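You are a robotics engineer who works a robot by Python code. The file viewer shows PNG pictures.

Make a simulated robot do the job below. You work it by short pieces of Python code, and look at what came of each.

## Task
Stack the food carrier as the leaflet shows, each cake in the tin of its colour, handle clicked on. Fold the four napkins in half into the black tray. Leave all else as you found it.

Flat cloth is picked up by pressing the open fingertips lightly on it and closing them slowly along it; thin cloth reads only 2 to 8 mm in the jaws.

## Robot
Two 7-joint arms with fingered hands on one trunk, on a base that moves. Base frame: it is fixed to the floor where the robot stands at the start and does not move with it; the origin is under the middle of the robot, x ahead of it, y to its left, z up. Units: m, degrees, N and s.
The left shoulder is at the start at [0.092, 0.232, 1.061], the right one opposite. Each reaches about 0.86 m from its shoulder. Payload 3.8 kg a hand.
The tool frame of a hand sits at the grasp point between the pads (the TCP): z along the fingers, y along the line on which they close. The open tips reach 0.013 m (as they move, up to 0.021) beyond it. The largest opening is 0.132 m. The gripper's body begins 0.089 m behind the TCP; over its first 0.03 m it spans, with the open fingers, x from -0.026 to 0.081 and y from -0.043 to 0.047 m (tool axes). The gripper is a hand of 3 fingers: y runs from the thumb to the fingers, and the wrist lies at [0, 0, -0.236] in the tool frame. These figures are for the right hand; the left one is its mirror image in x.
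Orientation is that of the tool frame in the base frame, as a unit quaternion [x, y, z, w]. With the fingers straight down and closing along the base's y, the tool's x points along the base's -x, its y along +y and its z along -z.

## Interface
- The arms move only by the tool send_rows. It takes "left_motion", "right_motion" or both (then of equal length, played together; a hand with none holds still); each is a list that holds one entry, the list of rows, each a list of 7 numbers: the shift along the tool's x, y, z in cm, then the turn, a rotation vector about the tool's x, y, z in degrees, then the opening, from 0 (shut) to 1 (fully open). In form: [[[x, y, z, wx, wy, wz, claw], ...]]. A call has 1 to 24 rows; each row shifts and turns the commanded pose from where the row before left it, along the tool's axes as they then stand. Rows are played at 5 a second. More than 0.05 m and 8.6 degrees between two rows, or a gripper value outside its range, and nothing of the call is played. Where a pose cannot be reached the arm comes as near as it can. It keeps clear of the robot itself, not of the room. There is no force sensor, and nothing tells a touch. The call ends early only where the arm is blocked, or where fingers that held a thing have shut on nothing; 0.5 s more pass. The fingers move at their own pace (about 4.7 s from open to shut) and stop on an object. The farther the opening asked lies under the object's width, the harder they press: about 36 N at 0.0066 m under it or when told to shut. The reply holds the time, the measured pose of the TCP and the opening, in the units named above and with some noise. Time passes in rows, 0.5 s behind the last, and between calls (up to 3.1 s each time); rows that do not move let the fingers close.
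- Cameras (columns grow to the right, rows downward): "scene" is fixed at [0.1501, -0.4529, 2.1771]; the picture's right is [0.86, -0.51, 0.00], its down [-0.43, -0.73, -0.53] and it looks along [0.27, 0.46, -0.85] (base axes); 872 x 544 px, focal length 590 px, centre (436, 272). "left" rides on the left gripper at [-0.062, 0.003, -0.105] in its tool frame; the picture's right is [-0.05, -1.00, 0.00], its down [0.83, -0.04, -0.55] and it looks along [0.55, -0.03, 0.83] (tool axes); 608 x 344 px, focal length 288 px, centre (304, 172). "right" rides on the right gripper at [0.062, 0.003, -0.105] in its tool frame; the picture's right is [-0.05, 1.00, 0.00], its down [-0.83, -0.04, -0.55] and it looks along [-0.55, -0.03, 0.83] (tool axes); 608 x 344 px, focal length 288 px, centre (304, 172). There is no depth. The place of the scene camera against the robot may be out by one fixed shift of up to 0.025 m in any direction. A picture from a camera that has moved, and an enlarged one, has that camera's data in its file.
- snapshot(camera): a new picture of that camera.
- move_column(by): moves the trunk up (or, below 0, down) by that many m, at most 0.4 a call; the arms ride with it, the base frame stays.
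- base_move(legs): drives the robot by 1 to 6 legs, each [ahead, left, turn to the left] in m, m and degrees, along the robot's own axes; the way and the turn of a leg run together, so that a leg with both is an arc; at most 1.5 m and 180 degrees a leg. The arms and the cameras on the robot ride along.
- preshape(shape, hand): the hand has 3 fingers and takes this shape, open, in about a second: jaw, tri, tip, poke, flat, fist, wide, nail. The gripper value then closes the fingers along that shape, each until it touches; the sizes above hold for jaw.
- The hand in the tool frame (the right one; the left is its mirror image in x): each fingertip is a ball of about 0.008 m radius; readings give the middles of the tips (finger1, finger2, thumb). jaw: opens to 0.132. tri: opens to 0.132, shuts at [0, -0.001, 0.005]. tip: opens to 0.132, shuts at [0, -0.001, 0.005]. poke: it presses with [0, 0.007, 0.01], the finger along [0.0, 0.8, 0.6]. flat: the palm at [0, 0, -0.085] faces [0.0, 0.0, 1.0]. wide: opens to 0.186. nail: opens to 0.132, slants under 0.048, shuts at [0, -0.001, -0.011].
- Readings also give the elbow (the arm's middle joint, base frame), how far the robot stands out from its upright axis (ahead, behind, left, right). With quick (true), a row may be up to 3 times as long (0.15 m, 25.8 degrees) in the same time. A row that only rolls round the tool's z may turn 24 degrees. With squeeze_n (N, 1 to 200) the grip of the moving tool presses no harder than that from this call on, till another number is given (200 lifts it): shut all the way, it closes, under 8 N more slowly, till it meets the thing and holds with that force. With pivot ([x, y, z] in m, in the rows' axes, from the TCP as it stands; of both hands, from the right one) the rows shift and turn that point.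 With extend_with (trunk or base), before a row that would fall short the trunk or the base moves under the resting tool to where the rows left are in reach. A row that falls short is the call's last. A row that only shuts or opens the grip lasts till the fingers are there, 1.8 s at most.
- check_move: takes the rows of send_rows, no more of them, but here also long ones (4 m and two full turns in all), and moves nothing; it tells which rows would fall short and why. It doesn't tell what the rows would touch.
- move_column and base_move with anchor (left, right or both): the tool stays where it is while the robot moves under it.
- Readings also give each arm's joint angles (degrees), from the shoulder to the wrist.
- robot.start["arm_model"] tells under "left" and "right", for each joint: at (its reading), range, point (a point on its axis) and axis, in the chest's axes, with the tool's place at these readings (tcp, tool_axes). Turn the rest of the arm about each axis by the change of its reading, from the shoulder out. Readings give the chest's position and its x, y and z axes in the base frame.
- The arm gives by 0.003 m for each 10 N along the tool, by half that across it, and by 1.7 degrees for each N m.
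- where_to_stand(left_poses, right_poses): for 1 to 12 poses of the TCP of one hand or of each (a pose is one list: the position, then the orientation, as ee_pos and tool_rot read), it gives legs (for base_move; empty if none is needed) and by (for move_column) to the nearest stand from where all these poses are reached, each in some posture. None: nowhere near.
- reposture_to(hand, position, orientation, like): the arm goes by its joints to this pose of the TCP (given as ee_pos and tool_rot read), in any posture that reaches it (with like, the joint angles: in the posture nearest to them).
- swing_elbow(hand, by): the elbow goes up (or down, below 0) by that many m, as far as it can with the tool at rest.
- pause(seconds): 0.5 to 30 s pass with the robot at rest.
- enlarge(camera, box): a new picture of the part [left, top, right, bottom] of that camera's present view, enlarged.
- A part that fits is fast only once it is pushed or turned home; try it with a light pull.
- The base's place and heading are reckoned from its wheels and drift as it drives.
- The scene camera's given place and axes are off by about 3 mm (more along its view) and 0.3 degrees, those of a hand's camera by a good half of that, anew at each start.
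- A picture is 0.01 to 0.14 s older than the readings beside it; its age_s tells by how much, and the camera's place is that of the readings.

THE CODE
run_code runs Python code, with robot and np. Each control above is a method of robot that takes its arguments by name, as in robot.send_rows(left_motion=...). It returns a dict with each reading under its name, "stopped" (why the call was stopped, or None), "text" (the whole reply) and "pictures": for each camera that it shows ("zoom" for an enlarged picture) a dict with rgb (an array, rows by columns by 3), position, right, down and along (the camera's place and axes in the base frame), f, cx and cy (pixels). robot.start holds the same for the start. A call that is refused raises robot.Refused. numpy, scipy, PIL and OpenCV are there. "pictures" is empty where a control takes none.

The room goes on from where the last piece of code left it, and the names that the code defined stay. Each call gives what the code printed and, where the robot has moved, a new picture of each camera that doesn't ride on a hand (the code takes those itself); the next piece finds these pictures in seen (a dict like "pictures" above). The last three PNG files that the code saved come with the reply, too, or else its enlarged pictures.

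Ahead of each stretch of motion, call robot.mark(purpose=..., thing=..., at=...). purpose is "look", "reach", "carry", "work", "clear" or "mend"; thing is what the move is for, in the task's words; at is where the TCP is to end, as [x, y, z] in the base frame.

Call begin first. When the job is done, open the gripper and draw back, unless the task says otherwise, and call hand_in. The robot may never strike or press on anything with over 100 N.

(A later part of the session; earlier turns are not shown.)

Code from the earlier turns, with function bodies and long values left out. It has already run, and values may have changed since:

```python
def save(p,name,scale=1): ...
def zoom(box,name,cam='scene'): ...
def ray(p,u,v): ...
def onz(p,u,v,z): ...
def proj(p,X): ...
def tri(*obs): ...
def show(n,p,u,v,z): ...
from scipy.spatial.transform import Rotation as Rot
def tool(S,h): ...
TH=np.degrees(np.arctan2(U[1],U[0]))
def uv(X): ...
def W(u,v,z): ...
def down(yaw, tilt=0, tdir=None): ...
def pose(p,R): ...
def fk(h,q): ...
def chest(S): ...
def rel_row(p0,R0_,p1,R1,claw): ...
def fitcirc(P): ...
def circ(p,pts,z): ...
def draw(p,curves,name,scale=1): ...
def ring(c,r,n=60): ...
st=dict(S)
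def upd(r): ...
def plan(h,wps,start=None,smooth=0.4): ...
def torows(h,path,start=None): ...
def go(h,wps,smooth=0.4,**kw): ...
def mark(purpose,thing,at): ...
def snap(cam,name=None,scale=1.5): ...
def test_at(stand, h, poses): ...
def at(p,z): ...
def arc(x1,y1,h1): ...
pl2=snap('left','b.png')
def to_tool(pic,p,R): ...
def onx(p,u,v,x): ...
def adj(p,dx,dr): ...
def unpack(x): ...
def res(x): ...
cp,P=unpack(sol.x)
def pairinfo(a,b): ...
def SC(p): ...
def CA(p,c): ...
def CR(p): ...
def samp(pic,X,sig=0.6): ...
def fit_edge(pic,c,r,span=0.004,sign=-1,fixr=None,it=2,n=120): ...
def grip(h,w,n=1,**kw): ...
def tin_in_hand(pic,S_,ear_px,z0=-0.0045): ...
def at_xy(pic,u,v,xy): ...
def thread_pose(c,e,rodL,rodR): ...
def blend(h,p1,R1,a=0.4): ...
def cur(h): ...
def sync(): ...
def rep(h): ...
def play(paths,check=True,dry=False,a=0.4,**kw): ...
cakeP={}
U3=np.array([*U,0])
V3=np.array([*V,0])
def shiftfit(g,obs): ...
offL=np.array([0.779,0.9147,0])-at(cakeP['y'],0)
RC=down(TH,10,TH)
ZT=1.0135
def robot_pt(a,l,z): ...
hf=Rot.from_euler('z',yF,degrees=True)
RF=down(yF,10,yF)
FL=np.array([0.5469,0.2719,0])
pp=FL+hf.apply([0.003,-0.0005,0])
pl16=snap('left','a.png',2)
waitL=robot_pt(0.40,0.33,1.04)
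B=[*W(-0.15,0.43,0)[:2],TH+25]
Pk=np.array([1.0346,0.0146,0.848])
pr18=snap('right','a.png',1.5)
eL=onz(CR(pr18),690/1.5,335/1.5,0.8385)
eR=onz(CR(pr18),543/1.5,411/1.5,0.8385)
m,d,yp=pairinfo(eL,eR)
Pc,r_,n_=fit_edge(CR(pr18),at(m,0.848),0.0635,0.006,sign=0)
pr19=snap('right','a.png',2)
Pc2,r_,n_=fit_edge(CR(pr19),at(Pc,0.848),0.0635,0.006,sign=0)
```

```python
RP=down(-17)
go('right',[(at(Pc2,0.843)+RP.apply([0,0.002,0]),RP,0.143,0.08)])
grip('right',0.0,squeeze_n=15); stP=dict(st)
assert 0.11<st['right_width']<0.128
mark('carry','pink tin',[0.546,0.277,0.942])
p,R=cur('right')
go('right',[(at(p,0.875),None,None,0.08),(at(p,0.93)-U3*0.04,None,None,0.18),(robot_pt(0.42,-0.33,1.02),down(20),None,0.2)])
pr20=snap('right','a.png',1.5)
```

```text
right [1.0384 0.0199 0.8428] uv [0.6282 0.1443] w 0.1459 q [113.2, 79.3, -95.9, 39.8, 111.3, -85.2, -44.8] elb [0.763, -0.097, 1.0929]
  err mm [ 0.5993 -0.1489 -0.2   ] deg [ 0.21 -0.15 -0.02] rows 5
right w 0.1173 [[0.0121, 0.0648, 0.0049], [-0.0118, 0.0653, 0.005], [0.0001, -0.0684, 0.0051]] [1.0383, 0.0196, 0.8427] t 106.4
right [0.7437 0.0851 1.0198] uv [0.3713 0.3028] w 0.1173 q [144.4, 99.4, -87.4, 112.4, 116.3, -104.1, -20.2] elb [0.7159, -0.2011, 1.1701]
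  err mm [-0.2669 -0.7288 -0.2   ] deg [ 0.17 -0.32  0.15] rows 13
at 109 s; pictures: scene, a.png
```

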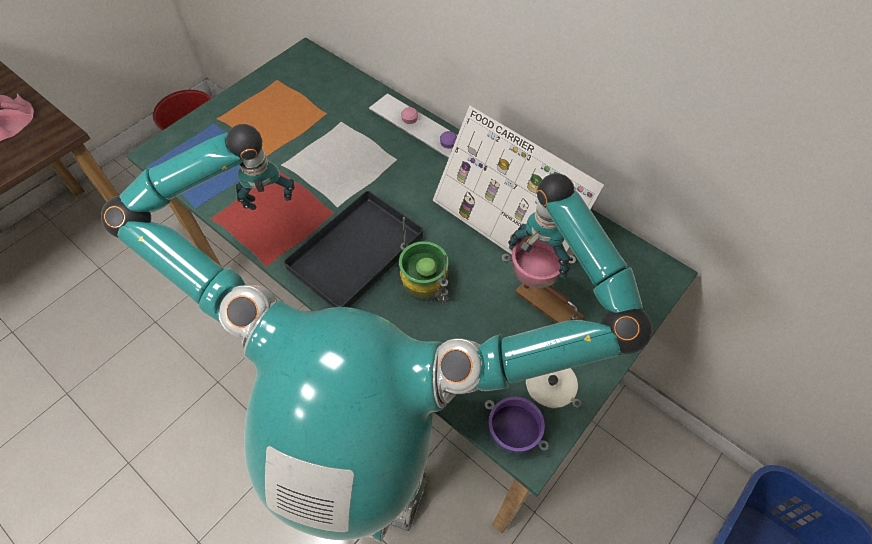

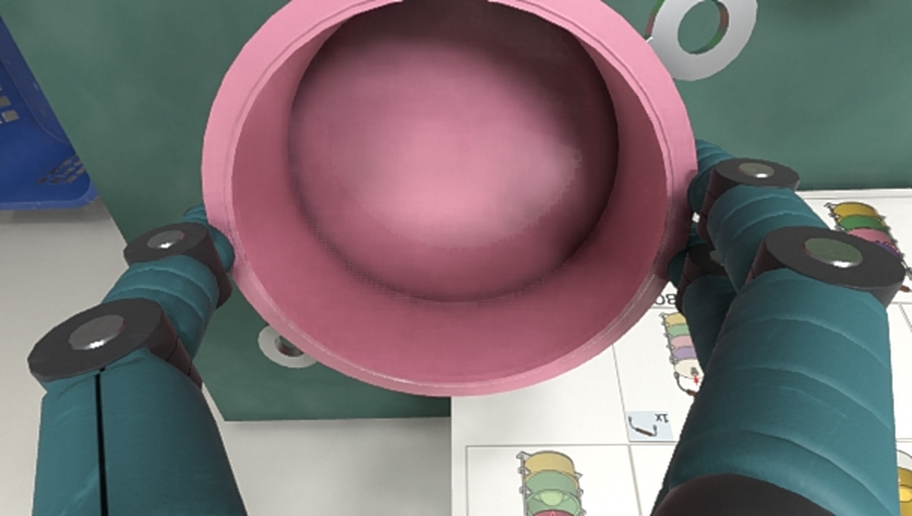

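```python
zt1=zoom([392,210,422,232],'b.png'); zt2=zoom([432,248,462,270],'c.png')
A2=[*W(-0.145,0.69,0)[:2],TH-24]
print(test_at(A2,'left',[(at(cakeP['p'],0.9),down(TH,10,TH)),(at(cakeP['p'],0.83),down(TH,10,TH))]))
print(test_at(A2,'right',[(at((0.795,0.05),0.95),down(TH-90)),(at((0.795,0.05),0.85),down(TH-90))]))
r=upd(robot.base_move(legs=[arc(*A2)])); sync(); print(st['robot x, y, heading'],A2); rep('left'); rep('right')
pr21=snap('right','a.png',2); st21=dict(st)
```

```text
every row is in reach
every row is in reach
[0.1301, 0.2801, -4.3] [np.float64(0.128760610807571), np.float64(0.28110219929228614), np.float64(-4.810736006875846)]
left [0.5471 0.582  1.0403] uv [0.349  0.8367] w 0.0671 q [148.2, 104.1, -82.8, 122.3, -66.8, 106.0, -10.7] elb [0.343, 0.7908, 1.1671]
right [ 0.5232 -0.0809  1.0201] uv [0.1085 0.2185] w 0.1173 q [144.4, 99.4, -87.3, 112.2, 116.4, -104.1, -20.3] elb [0.2909, -0.249, 1.1699]
at 113 s; pictures: scene, b.png, c.png, a.png
```

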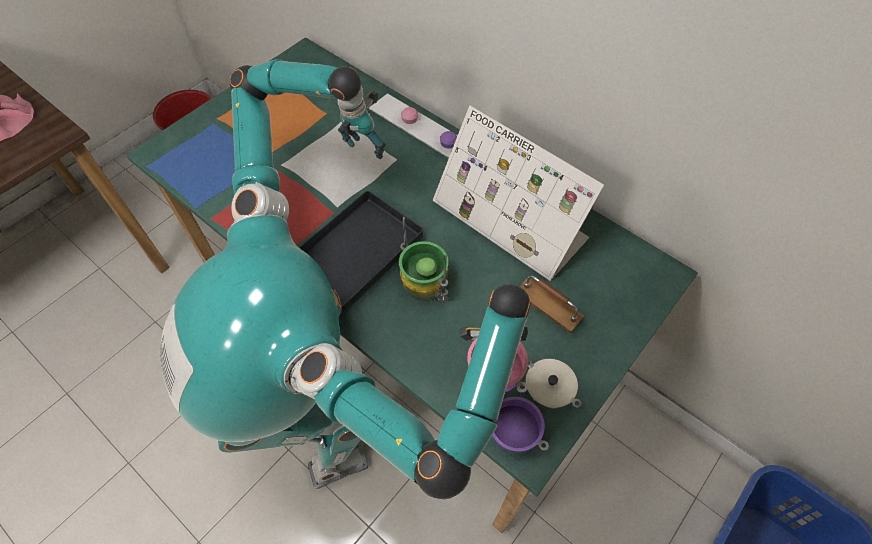

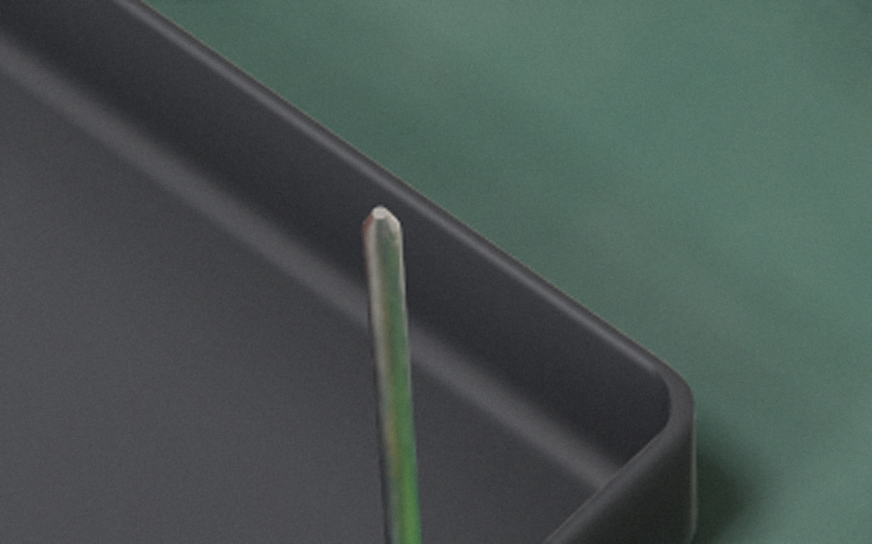

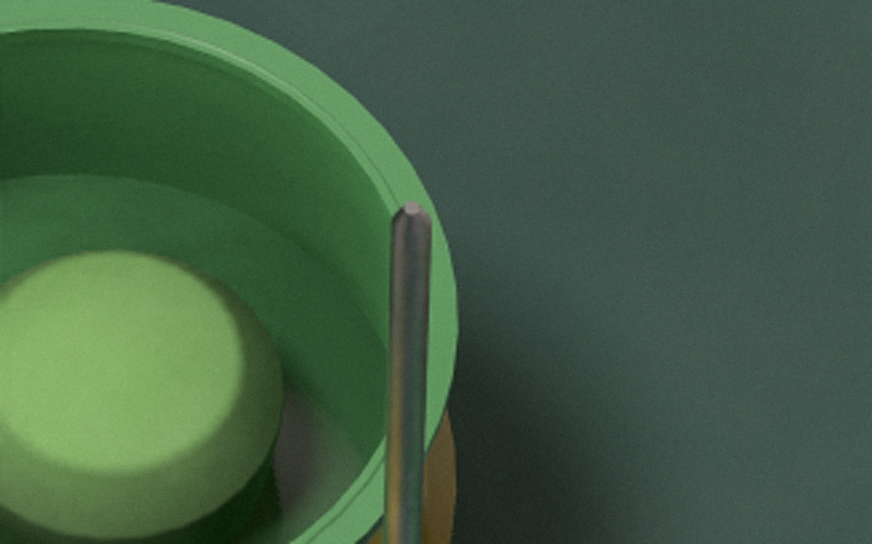

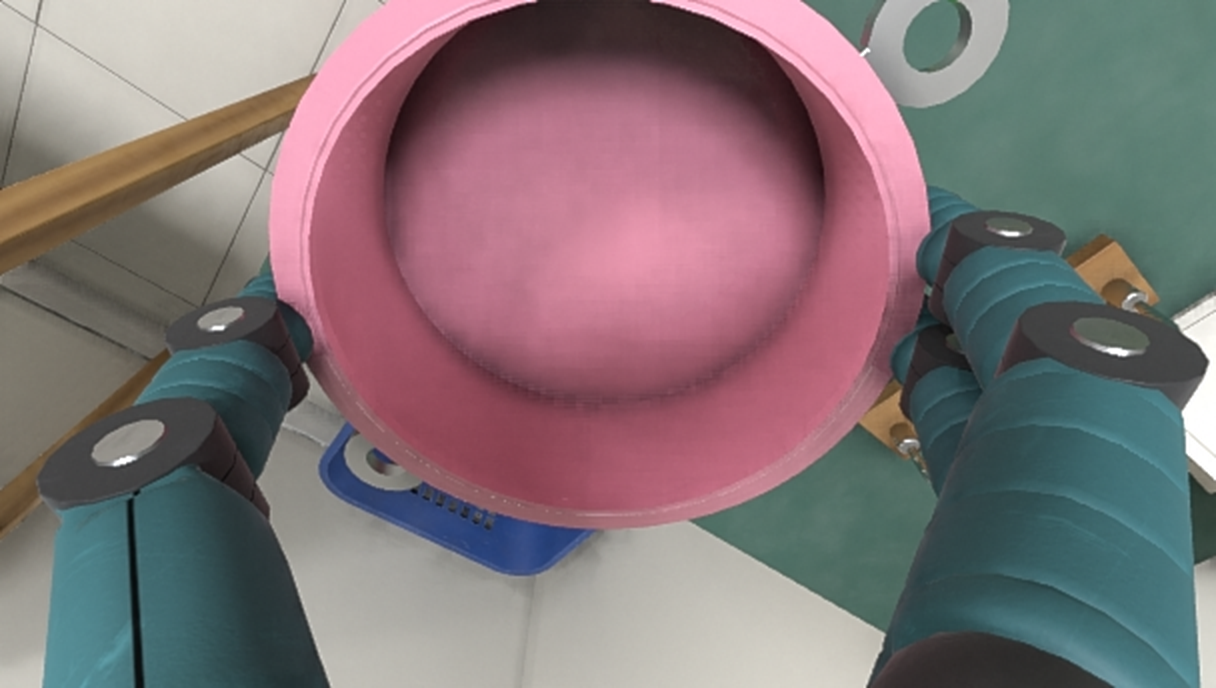

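```python
t21,c21,e21=tin_in_hand(pr21,st21,(937/2,34/2),z0=-0.005)
newL=onz(SC(zt1),380,214,ZT); newR=onz(SC(zt2),412,210,ZT); print(newL,newR,pairinfo(newL,newR))
zo=zoom([450,315,550,405],'a.png')
p21,R21=tool(st21,'right'); cw=p21+R21.apply(c21); ew=p21+R21.apply(e21); fw=p21+R21.apply(2*at(c21,e21[2])-e21)
print(cw,ew,fw,proj(SC(zo),ew),proj(SC(zo),fw))
draw(SC(zo),[ring(cw,0.0635),ring(ew,0.0055),ring(fw,0.0055)],'a.png')
pl17=snap('left','b.png',1.5)
print(fit_edge(pl17,[0.546,0.273,0.899],0.0635,0.008,sign=0))
```

```text
rim [ 0.0006 -0.0028 -0.0054] 0.0635 77 ear [0.0478 0.0562 0.0041] dist 0.075600739372258 ang 38.698182978499965
[0.527  0.3504 1.0135] [0.5587 0.2027 1.0135] (array([0.5429, 0.2766, 1.0135]), np.float64(0.151), np.float64(12.13))
[ 0.5214 -0.0831  1.0255] [ 0.5079 -0.0087  1.0159] [ 0.5349 -0.1575  1.0162] [288.3134 117.7859] [590.1474 421.6789]
(array([0.5483, 0.2684, 0.899 ]), 0.06082, 13)
at 113 s; pictures: a.png, b.png
```

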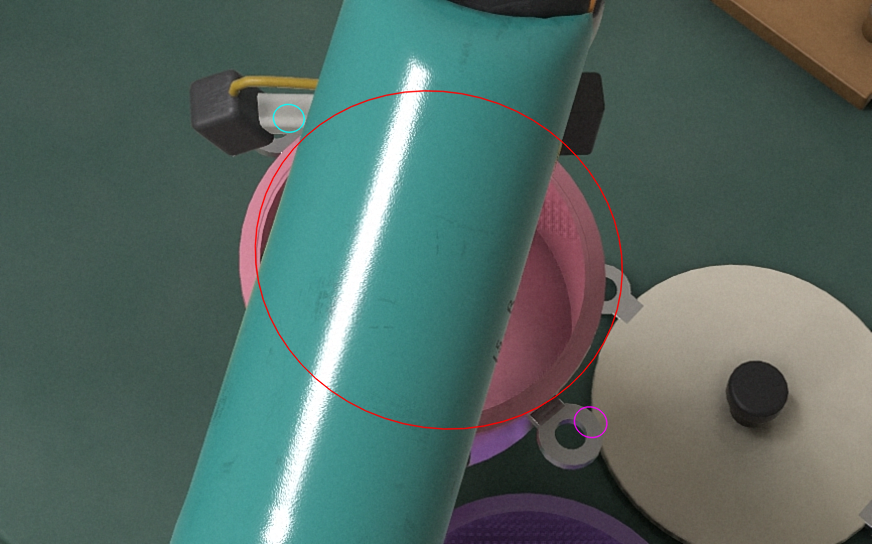

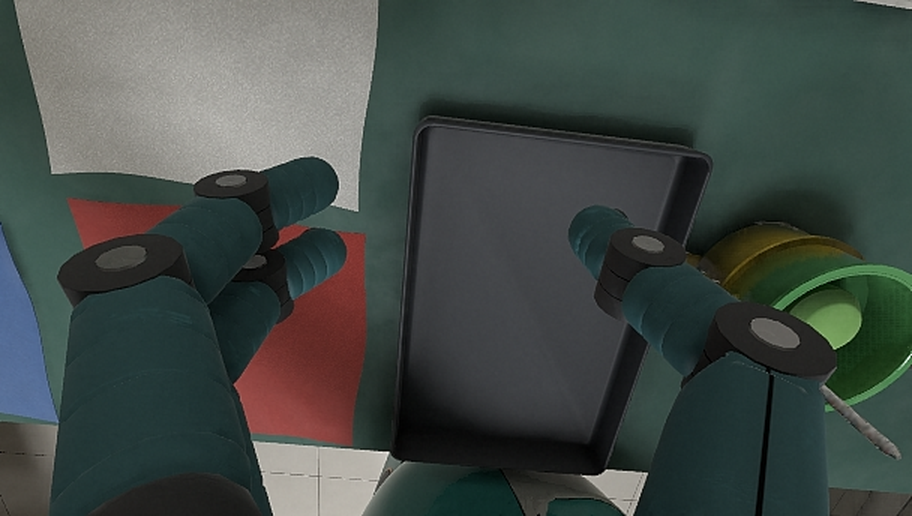

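```python
d1=fw-onz(SC(zo),571,434,fw[2]); print('drift at',fw,d1, 'rim',cw-fit_edge(SC(zo),cw-d1,0.0635,0.003,sign=0)[0])
for n,a,b in (('white',(457,211),(358,211)),('red',(462,231),(365,234)),('red2',(447,398),(352,445))):
    X1=onz(pl2,a[0]/1.5,a[1]/1.5,0.801); X2=onz(pl17,b[0]/1.5,b[1]/1.5,0.801); print(n,X1,X2-X1)
```

```text
drift at [ 0.5349 -0.1575  1.0162] [0.0081 0.0003 0.    ] rim [0.0067 0.0003 0.    ]
white [0.4485 0.6223 0.801 ] [-0.0005  0.0005  0.    ]
red [0.4302 0.6096 0.801 ] [0.0009 0.0001 0.    ]
red2 [0.1943 0.5321 0.801 ] [-0.0007 -0.0018  0.    ]
at 113 s; pictures: none, as the robot has not moved
```

```python
dS=np.array([0.0025,-0.0012,0]); rodL=newL+dS; rodR=newR+dS
pT,RT,yw=thread_pose(c21,e21,rodL,rodR); RT=down(yw+0.1); print(pT,yw)
p,R=cur('right')
mark('carry','pink tin',at(pT,0.942))
pa=plan('right',[(at(p+(pT-p)*0.4,1.075),RT,None,0.2),(at(pT,1.075),RT,None,0.2),(at(pT,1.031),RT,None,0.06)])
cp_=cakeP['p']+offL
pb=plan('left',[(W(0.58,0.97,0.96),RC,0.068,0.2),(at(cp_,0.90),RC,0.068,0.15)],smooth=0.6)
play({'right':pa,'left':pb})
pr22=snap('right','a.png',1.5); st22=dict(st); pl18=snap('left')
cpc,r_,n_=fit_edge(pl18,at(cp_,0.828),0.0277,0.005,sign=0); print('pink cake',cpc,r_,n_)
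zq=zoom([420,0,520,70],'c.png','right')
draw(CR(zq),[np.array([at(rodL,z) for z in (0.95,1.012)]),ring(at(rodL,1.0125),0.0013),ring(at(rodL,1.005),0.003),ring(at(rodL,0.985),0.003)],'c.png',1.5)
zo=zoom([385,200,430,240],'b.png')
p22,R22=tool(st22,'right'); print('ear told',p22+R22.apply(e21),rodL)
```

```text
[0.5471 0.2776 1.0135] -26.568182978499962
right [0.5474 0.2782 1.0317] uv [0.2494 0.5497] w 0.1173 q [151.9, 43.2, -85.1, 93.8, 124.5, -91.2, 14.6] elb [0.463, -0.008, 1.245]
  err mm [0.3094 0.5868 0.7   ] deg [ 0.11 -0.03  0.12] rows 15
left [0.8057 0.8307 0.8992] uv [0.675  0.9866] w 0.0671 q [117.4, 73.1, -91.7, 24.8, -73.8, 84.2, -89.0] elb [0.494, 0.6998, 1.1021]
  err mm [ 0.52   -0.1459 -0.8   ] deg [-0.27 -0.06 -0.14] rows 15
pink cake [0.8011 0.8326 0.828 ] 0.0276 115
ear told [0.5295 0.3498 1.0278] [0.5295 0.3492 1.0135]
at 116 s; pictures: scene, a.png, c.png, b.png
```

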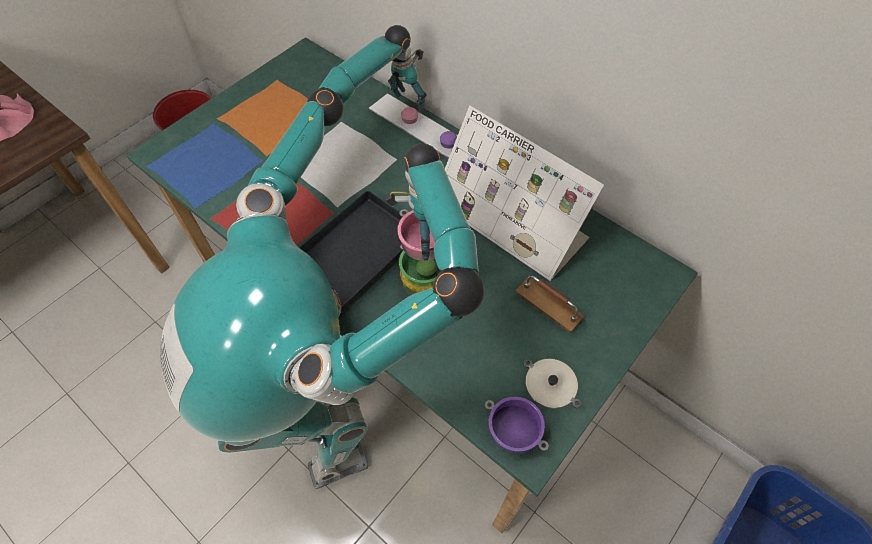

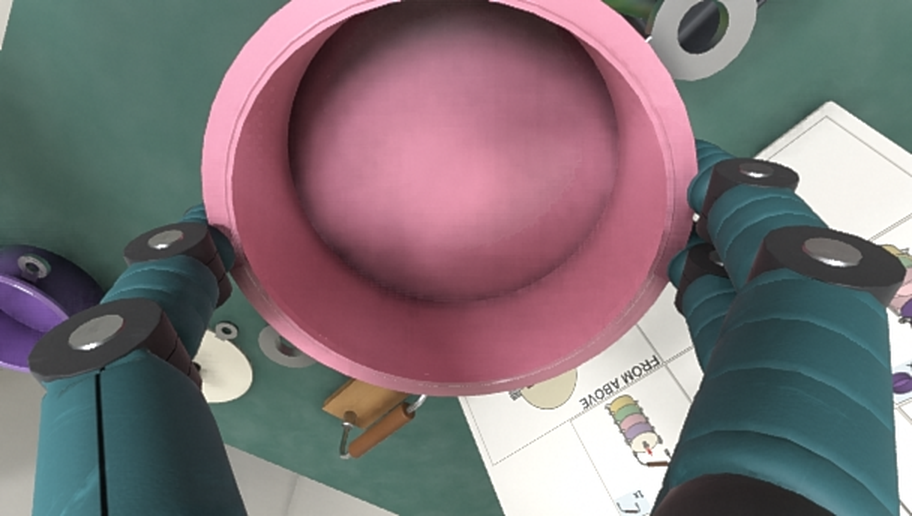

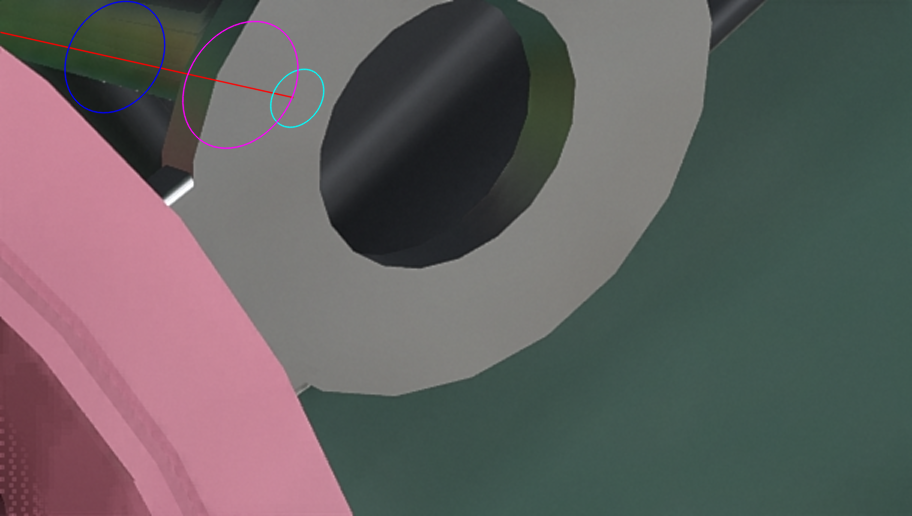

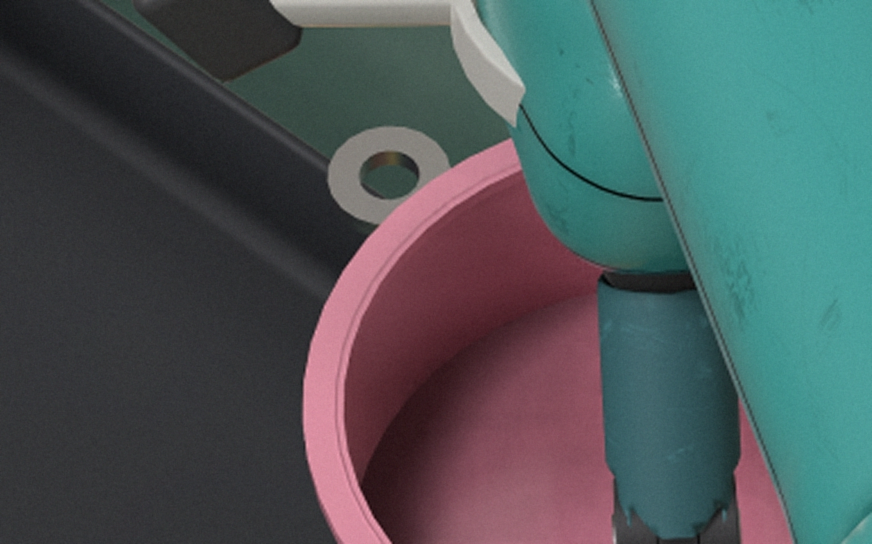

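```python
print(onz(SC(zo),390,175,1.0275),newL)
pT2=p22+[-0.0013,-0.0002,0]
go('right',[(at(pT2,1.027),RT,None,0.02),(at(pT2,0.995),RT,None,0.035)])
pr23=snap('right','a.png',2)
```

```text
[0.5303 0.352  1.0275] [0.527  0.3504 1.0135]
right [0.5461 0.278  0.9953] uv [0.2481 0.5499] w 0.1173 q [149.3, 43.4, -87.1, 98.2, 122.0, -86.6, 16.5] elb [0.4702, -0.0121, 1.234]
  err mm [0.  0.  0.3] deg [0.03 0.11 0.12] rows 8
at 118 s; pictures: scene, a.png
```

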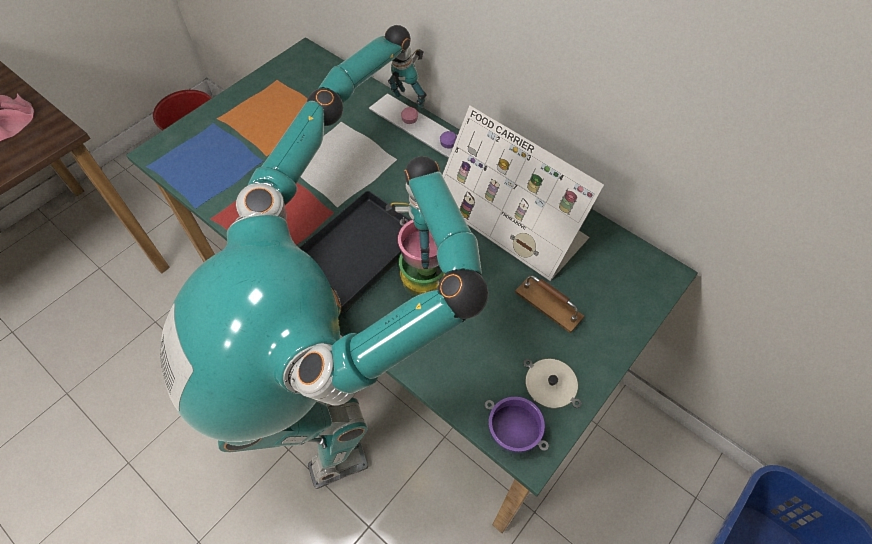

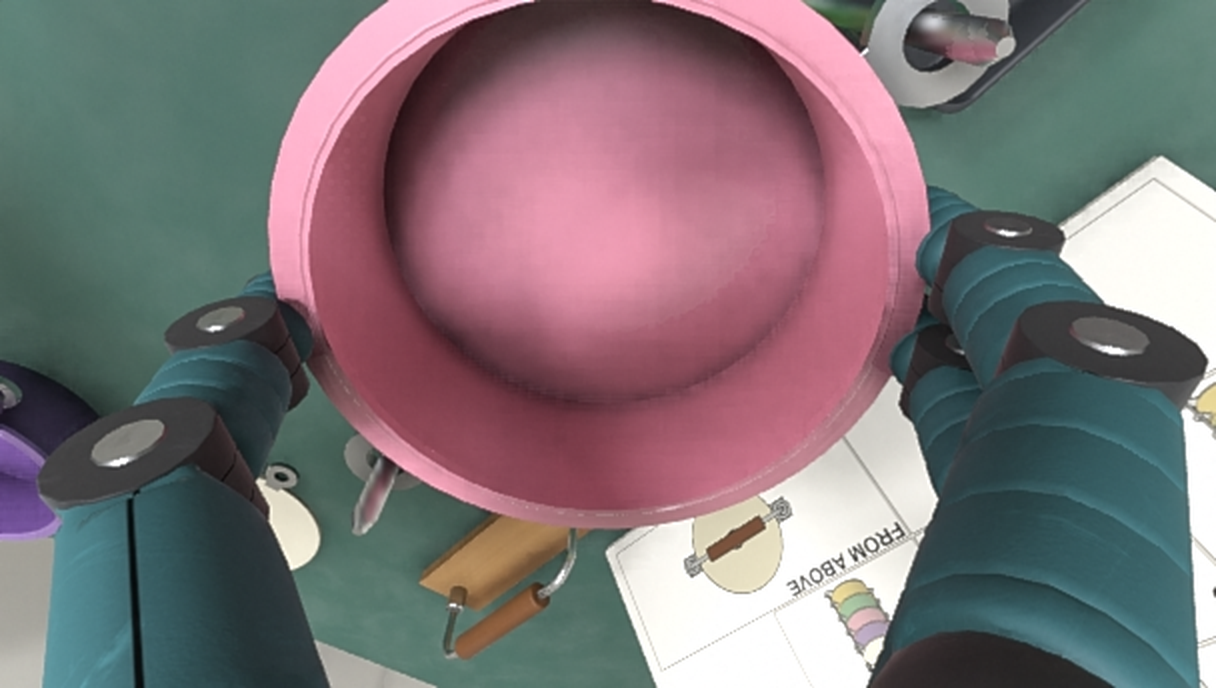

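```python
print('tips told',onz(CR(pr23),1005/2,46/2,1.0125),onz(CR(pr23),360/2,530/2,1.0125))
tipL_t=onz(CR(pr23),1005/2,46/2,1.0125); tipR_t=onz(CR(pr23),360/2,530/2,1.0125)
go('right',[(at(pT2,0.957),RT,None,0.08),(at(pT2,0.9415),RT,None,0.035)])
mark('clear','pink tin',at(pT2,1.06))
grip('right',0.143)
pr24=snap('right')
for z in (0.945,0.948): print(fit_edge(CR(pr24),at((rodL+rodR)/2,z),0.0635,0.004,sign=0))
Up=np.array([0.5216,-0.1799,0.848])+[0.007,0,0]; RU=down(20.3-38)
gp=at(cpc,0.8255)-RC.apply([0,0,0.005])+V3*0.0005
mark('reach','pink cake',gp)
pa=plan('right',[(at(pT2,0.965),RT,0.143,0.1),(at(pT2,1.06),RT,0.146,0.2),(at(pT2*0.55+Up*0.45,1.05),RU,0.148,0.22),(at(Up,0.95),RU,0.148,0.22),(at(Up,0.89),RU,0.148,0.15)])
pb=plan('left',[(gp+[0,0,0.025],RC,0.068,0.1),(gp,RC,0.066,0.05)])
play({'right':pa,'left':pb},a=0.6)
pl19=snap('left'); print(fit_edge(pl19,at(cpc,0.828),0.0277,0.004,sign=0))
grip('left',0.0,squeeze_n=2.5)
pl20=snap('left','a.png',1.5); pr25=snap('right','b.png',1.5)
zv4=zoom([385,200,475,310],'c.png')
```

```text
tips told [0.5273 0.3489 1.0125] [0.5599 0.2028 1.0125]
right [0.5467 0.2781 0.942 ] uv [0.2487 0.5498] w 0.1173 q [145.5, 42.7, -90.0, 102.6, 117.5, -80.7, 18.9] elb [0.4819, -0.0119, 1.2131]
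  err mm [0.6 0.1 0.5] deg [0.14 0.09 0.12] rows 7
right w 0.1396 [[0.0126, 0.0791, 0.0023], [-0.0117, 0.0796, 0.0033], [-0.0006, -0.0811, 0.0009]] [0.5467, 0.2781, 0.9421] t 121.0
(array([0.5453, 0.275 , 0.945 ]), 0.06468, 89)
(array([0.5438, 0.2759, 0.948 ]), 0.06278, 89)
right [ 0.5271 -0.1802  0.8906] uv [0.0796 0.1234] w 0.1482 q [121.7, 110.0, -89.3, 111.9, 104.5, -86.6, -49.1] elb [0.2409, -0.27, 1.1361]
  err mm [-1.5 -0.3  0.6] deg [-0.17 -0.32 -0.02] rows 19
left [0.8    0.833  0.8306] uv [0.6703 0.9906] w 0.0658 q [110.4, 76.4, -94.7, 35.1, -69.5, 74.8, -84.5] elb [0.48, 0.7209, 1.081]
  err mm [-0.1361  0.2425  0.176 ] deg [ 0.14  0.25 -0.11] rows 19
(array([0.8017, 0.8339, 0.828 ]), 0.02777, 110)
left w 0.0473 [[-0.0121, 0.0342, 0.0054], [0.0117, 0.0308, 0.0051], [0.0003, -0.032, 0.004]] [0.8, 0.8329, 0.8306] t 126.8
at 127 s; pictures: scene, a.png, b.png, c.png
```

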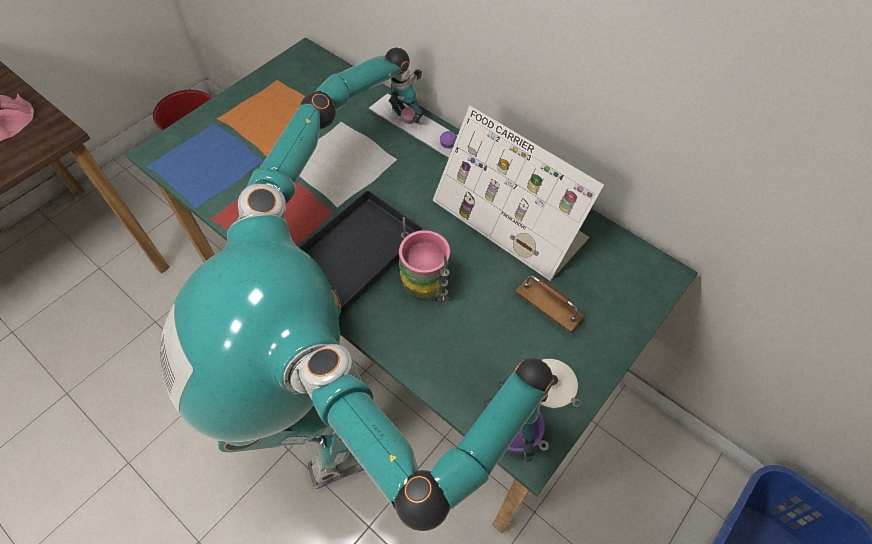

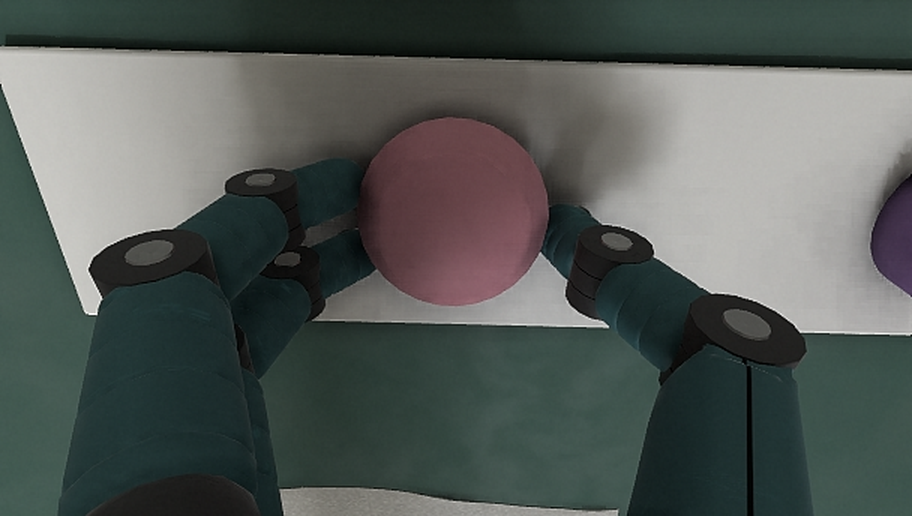

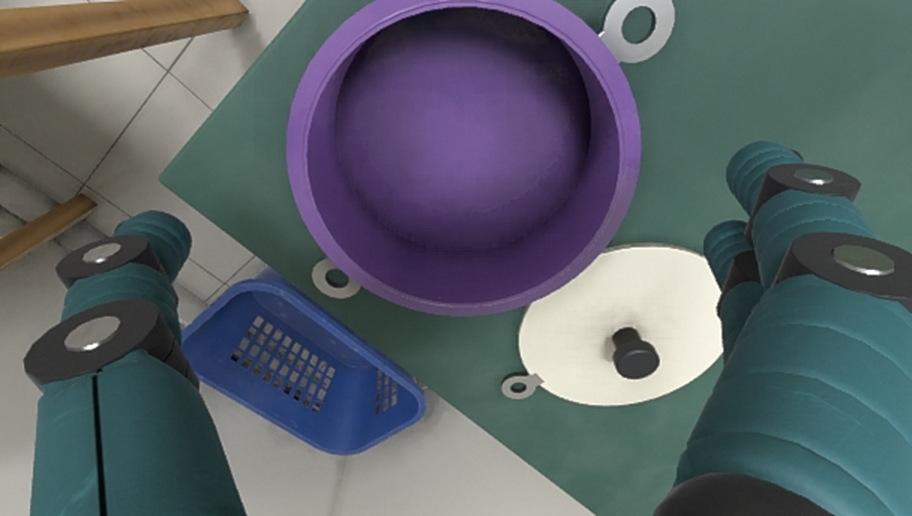

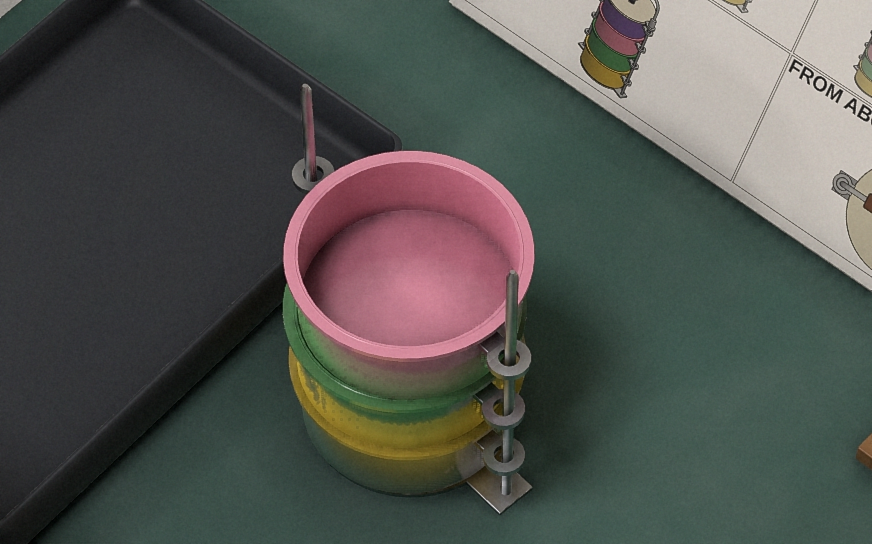

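```python
cs,r_,n_=fit_edge(SC(zv4),[0.5436,0.276,0.947],0.0635,0.004,sign=0); print(cs,r_,n_)
Uc,r_,n_=fit_edge(CR(pr25),Up,0.0635,0.006,sign=0); print(Uc,r_,n_)
FL=at(cs,0)+[0.003,-0.004,0]; yF=12.2; hf=Rot.from_euler('z',yF,degrees=True); RF=down(yF,10,yF)
mark('carry','pink cake',at(FL,0.942))
p,R=cur('left')
pb=plan('left',[(p+[0,0,0.03],RC,None,0.1),(W(0.58,0.95,0.93),RC,None,0.23),(W(0.32,0.76,1.06),RF,None,0.235),(at(FL,1.06),RF,None,0.2),(at(FL,0.985),RF,None,0.13)],smooth=0.5)
print(len(pb))
play({'left':pb})
pl21=snap('left','a.png',2); print(st['left_fingertips'])
FLc,r_,n_=fit_edge(pl21,at(FL,0.947),0.0635,0.005,sign=0); print(FLc,r_,n_)
```

```text
[0.5436 0.2776 0.947 ] 0.06338 116
[ 0.5311 -0.1805  0.848 ] 0.06352 95
23
left [0.5457 0.2736 0.9843] uv [0.2463 0.5459] w 0.0463 q [147.7, 51.6, -84.5, 112.8, -68.4, 87.9, 18.1] elb [0.507, 0.564, 1.2282]
  err mm [-0.9112  0.0308 -0.7   ] deg [-0.16 -0.06  0.24] rows 23
[[-0.0118, 0.0319, 0.0055], [0.0118, 0.0299, 0.0053], [0.0, -0.0311, 0.0041]]
[0.5469 0.2739 0.947 ] 0.06371 72
at 132 s; pictures: scene, a.png
```

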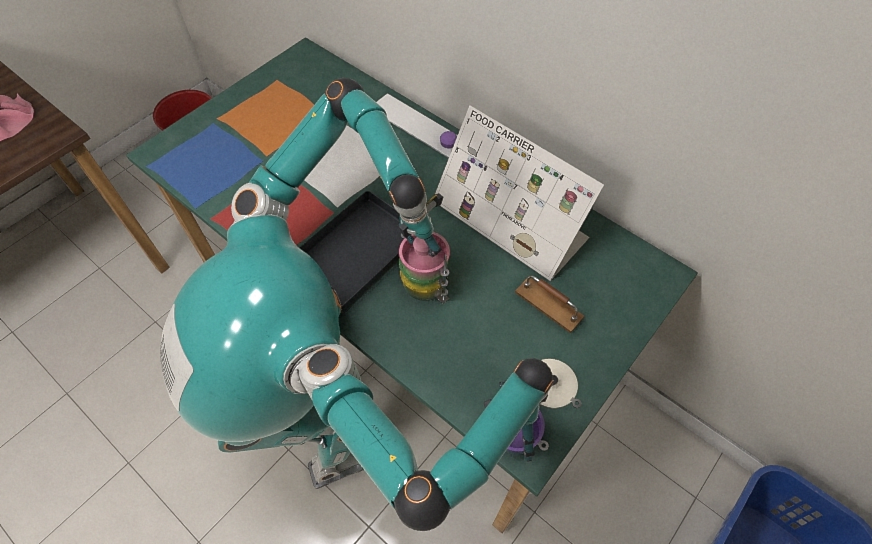

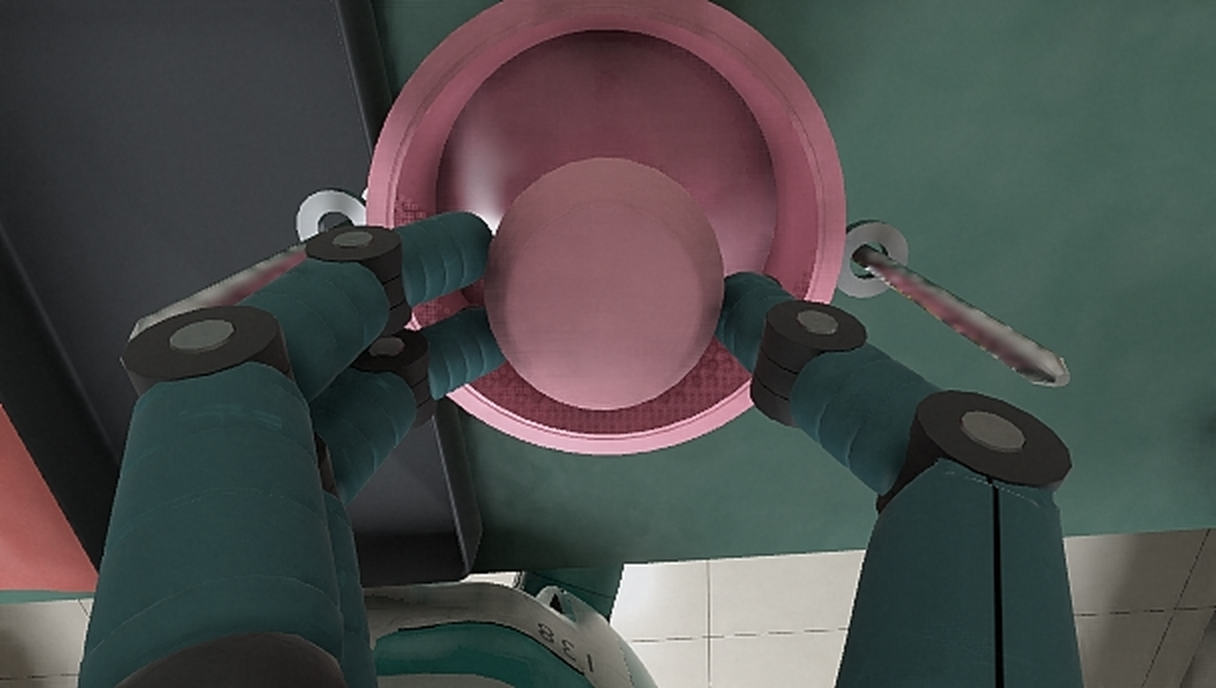

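```python
pp=at(FLc,0)+hf.apply([0.003,-0.0008,0])
go('left',[(at(pp,0.9425),RF,None,0.06)])
mark('clear','pink cake',at(pp,1.05))
assert abs(st['left_ee_pos'][2]-0.9425)<0.002
grip('left',0.058)
pl22=snap('left','a.png',1.5)
c_,r_,n_=fit_edge(pl22,at(pp,0.924),0.0277,0.006,sign=0); print('cake',c_,r_,n_)
```

```text
left [0.5498 0.274  0.9421] uv [0.2503 0.5449] w 0.0463 q [144.4, 50.9, -87.7, 115.7, -73.1, 83.5, 19.8] elb [0.5169, 0.5621, 1.2119]
  err mm [-0.175   0.2758 -0.4   ] deg [-0.13  0.07 -0.23] rows 6
left w 0.0543 [[-0.0116, 0.0358, 0.0047], [0.0123, 0.0324, 0.0047], [0.0002, -0.036, 0.0032]] [0.5501, 0.273, 0.9424] t 135.1
cake [0.5489 0.269  0.924 ] 0.02791 95
at 135 s; pictures: scene, a.png
```

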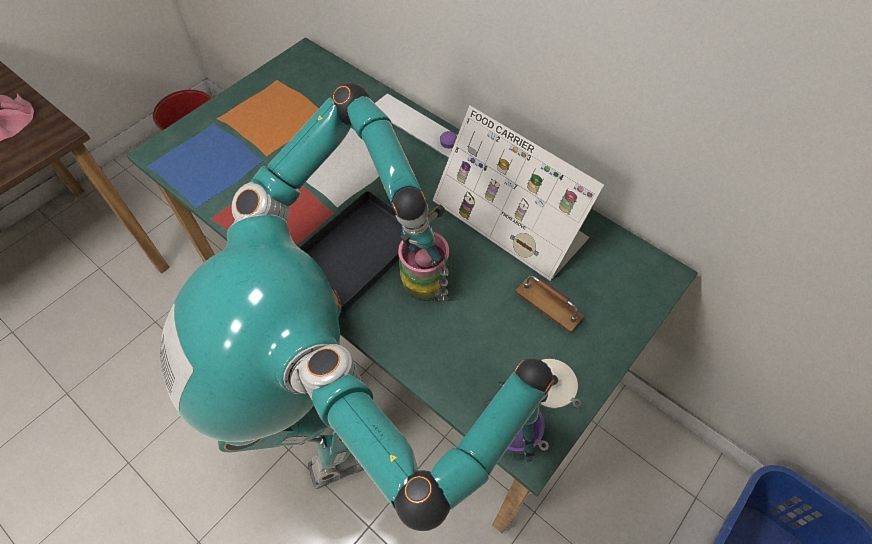

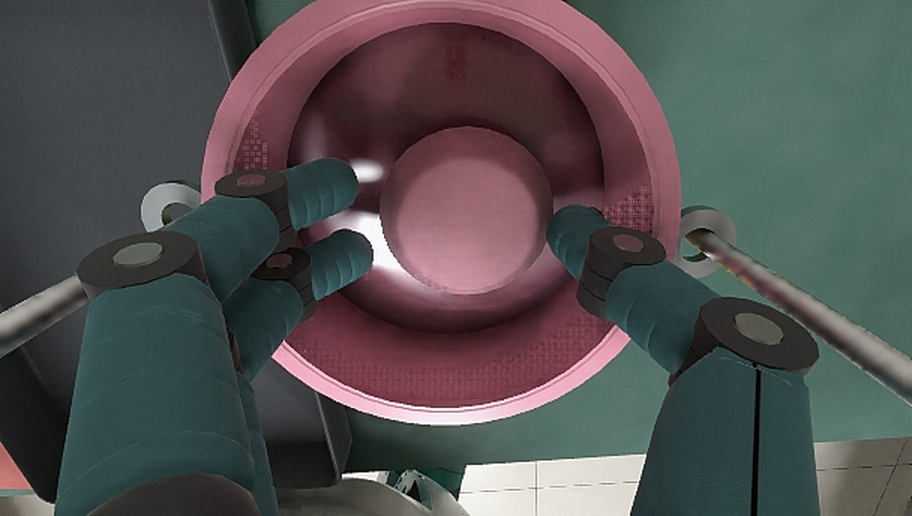

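```python
cu=cakeP['u']+[-0.004,-0.003,0]
mark('reach','purple tin',at(Uc,0.843))
pb=plan('left',[(at(pp,0.965),RF,0.054,0.08),(at(pp,1.055),RF,0.054,0.2),(W(0.32,0.77,1.05),RF,0.068,0.23),(W(0.56,0.85,0.96),RC,0.068,0.23),(at(cu,0.90),RC,0.068,0.16)],smooth=0.5)
pa=plan('right',[(at(Uc,0.843)+RU.apply([0,0.002,0]),RU,0.143,0.08)])
print(len(pb))
play({'left':pb,'right':pa})
pl23=snap('left'); cuc,r_,n_=fit_edge(pl23,at(cu,0.828),0.0277,0.005,sign=0); print('purple cake',cuc,r_,n_)
grip('right',0.0,squeeze_n=15)
assert 0.11<st['right_width']<0.128
zv5=zoom([385,200,475,310],'c.png')
zt1=zoom([392,210,422,232],'b.png'); zt2=zoom([432,248,462,270],'d.png')
mark('carry','purple tin',[0.546,0.278,0.99])
p,R=cur('right')
go('right',[(at(p,0.87),None,None,0.08),(at(p*0.7+pT2*0.3,1.02),down(-25),None,0.2)])
pr26=snap('right','a.png',2); st26=dict(st)
```

```text
22
left [0.8544 0.6757 0.9016] uv [0.67   0.8242] w 0.0666 q [121.2, 65.4, -89.4, 39.8, -79.8, 84.0, -65.6] elb [0.5179, 0.66, 1.1109]
  err mm [ 0.0849 -0.2861  1.6   ] deg [-0.08  0.09 -0.  ] rows 22
right [ 0.5304 -0.1775  0.8429] uv [0.0836 0.1249] w 0.1412 q [116.4, 108.2, -92.0, 112.5, 102.0, -79.0, -48.4] elb [0.251, -0.27, 1.13]
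  err mm [-1.3415  1.0539 -0.1   ] deg [ 0.15  0.21 -0.13] rows 22
purple cake [0.8561 0.6788 0.828 ] 0.02763 88
right w 0.116 [[0.0124, 0.0654, 0.0046], [-0.0117, 0.0646, 0.0047], [0.0001, -0.0677, 0.0048]] [0.5304, -0.1776, 0.8426] t 141.8
right [ 0.5357 -0.0412  1.0203] uv [0.1334 0.2518] w 0.1154 q [136.8, 92.8, -77.6, 111.7, 117.1, -104.4, -16.8] elb [0.326, -0.236, 1.1701]
  err mm [0.0266 0.0926 0.3   ] deg [ 0.05  0.22 -0.07] rows 9
at 144 s; pictures: scene, b.png, d.png, a.png
```

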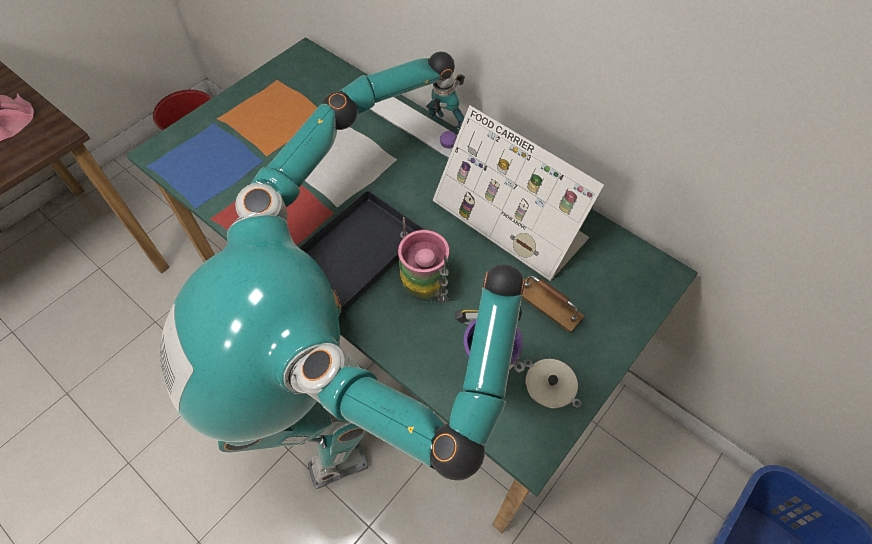

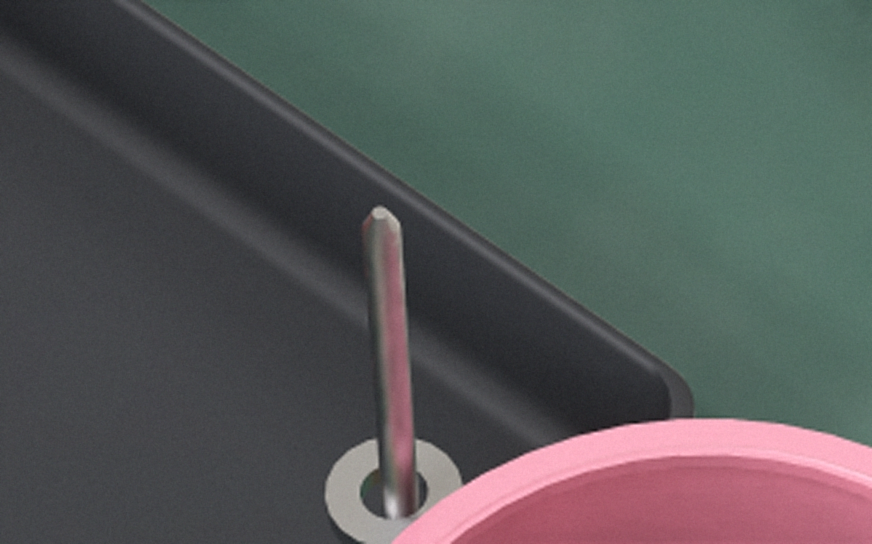

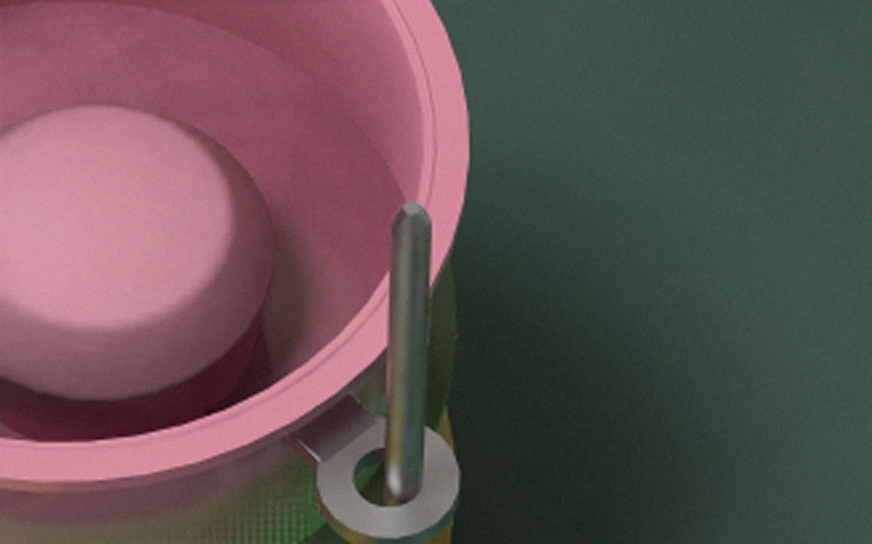

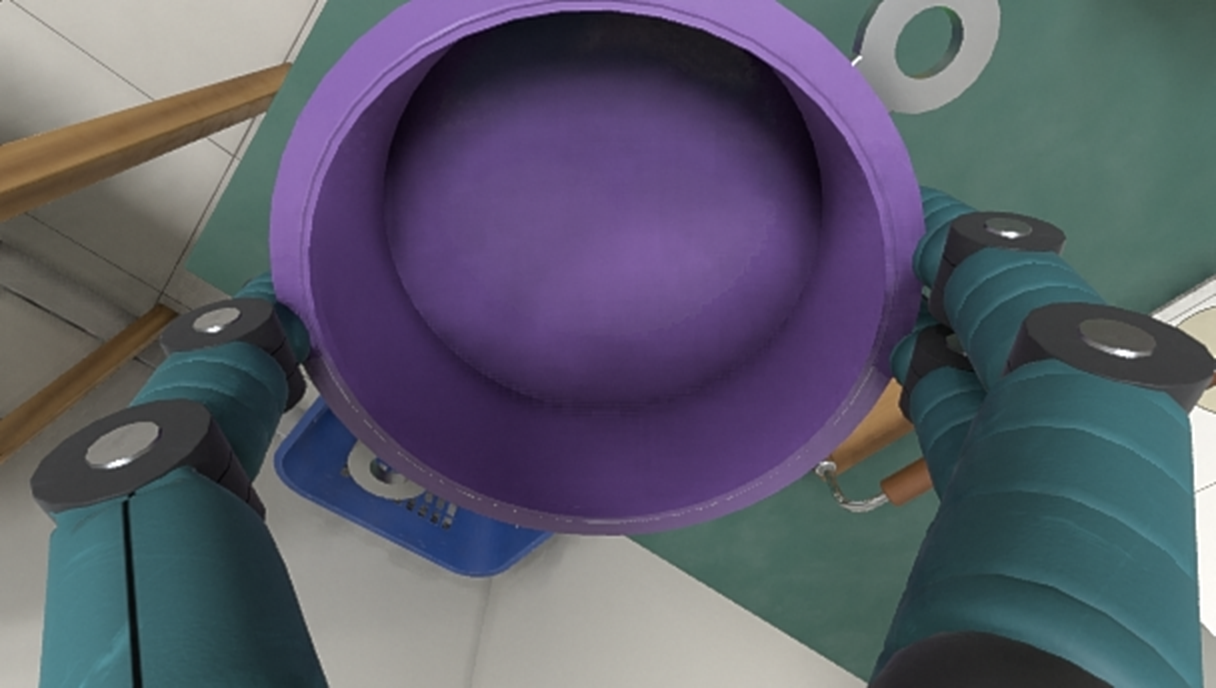

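```python
t26,c26,e26=tin_in_hand(pr26,st26,(929/2,42/2),z0=-0.005)
print('far seen',onz(t26,383/2,471/2,e26[2]),2*at(c26,e26[2])-e26)
rodL=np.array([0.5278,0.3491,ZT]); rodR=np.array([0.5597,0.2020,ZT])
pT,RT,yw=thread_pose(c26,e26,rodL,rodR); print(pT,yw)
p,R=cur('right')
go('right',[(at(p+(pT-p)*0.35,1.075),RT,None,0.2),(at(pT,1.075),RT,None,0.2),(at(pT,1.031),RT,None,0.06)])
pr27=snap('right','a.png',1.5); st27=dict(st)
zq=zoom([420,0,520,70],'c.png','right')
draw(CR(zq),[np.array([at(rodL,z) for z in (0.95,1.012)]),ring(at(rodL,1.0125),0.0013),ring(at(rodL,1.005),0.003),ring(at(rodL,0.985),0.003)],'c.png',1.5)
p27,R27=tool(st27,'right'); print('ear told',p27+R27.apply(e26),rodL,p27+R27.apply(2*at(c26,e26[2])-e26),rodR)
```

```text
rim [-0.0012 -0.0033 -0.0058] 0.0635 81 ear [0.047  0.0549 0.0037] dist 0.07554761110654112 ang 39.66958232576455
far seen [-0.0478 -0.0635  0.0037] [-0.0494 -0.0614  0.0037]
[0.5442 0.279  1.0135] -27.42958232576455
right [0.5448 0.2794 1.0309] uv [0.2474 0.5516] w 0.1157 q [147.8, 42.6, -79.4, 94.2, 121.4, -94.5, 18.5] elb [0.4739, -0.0088, 1.2289]
  err mm [ 0.5965  0.372  -0.1   ] deg [ 0.05  0.22 -0.11] rows 14
ear told [0.5285 0.3498 1.0274] [0.5278 0.3491 1.0135] [0.5602 0.2021 1.0271] [0.5597 0.202  1.0135]
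at 147 s; pictures: scene, a.png, c.png
```

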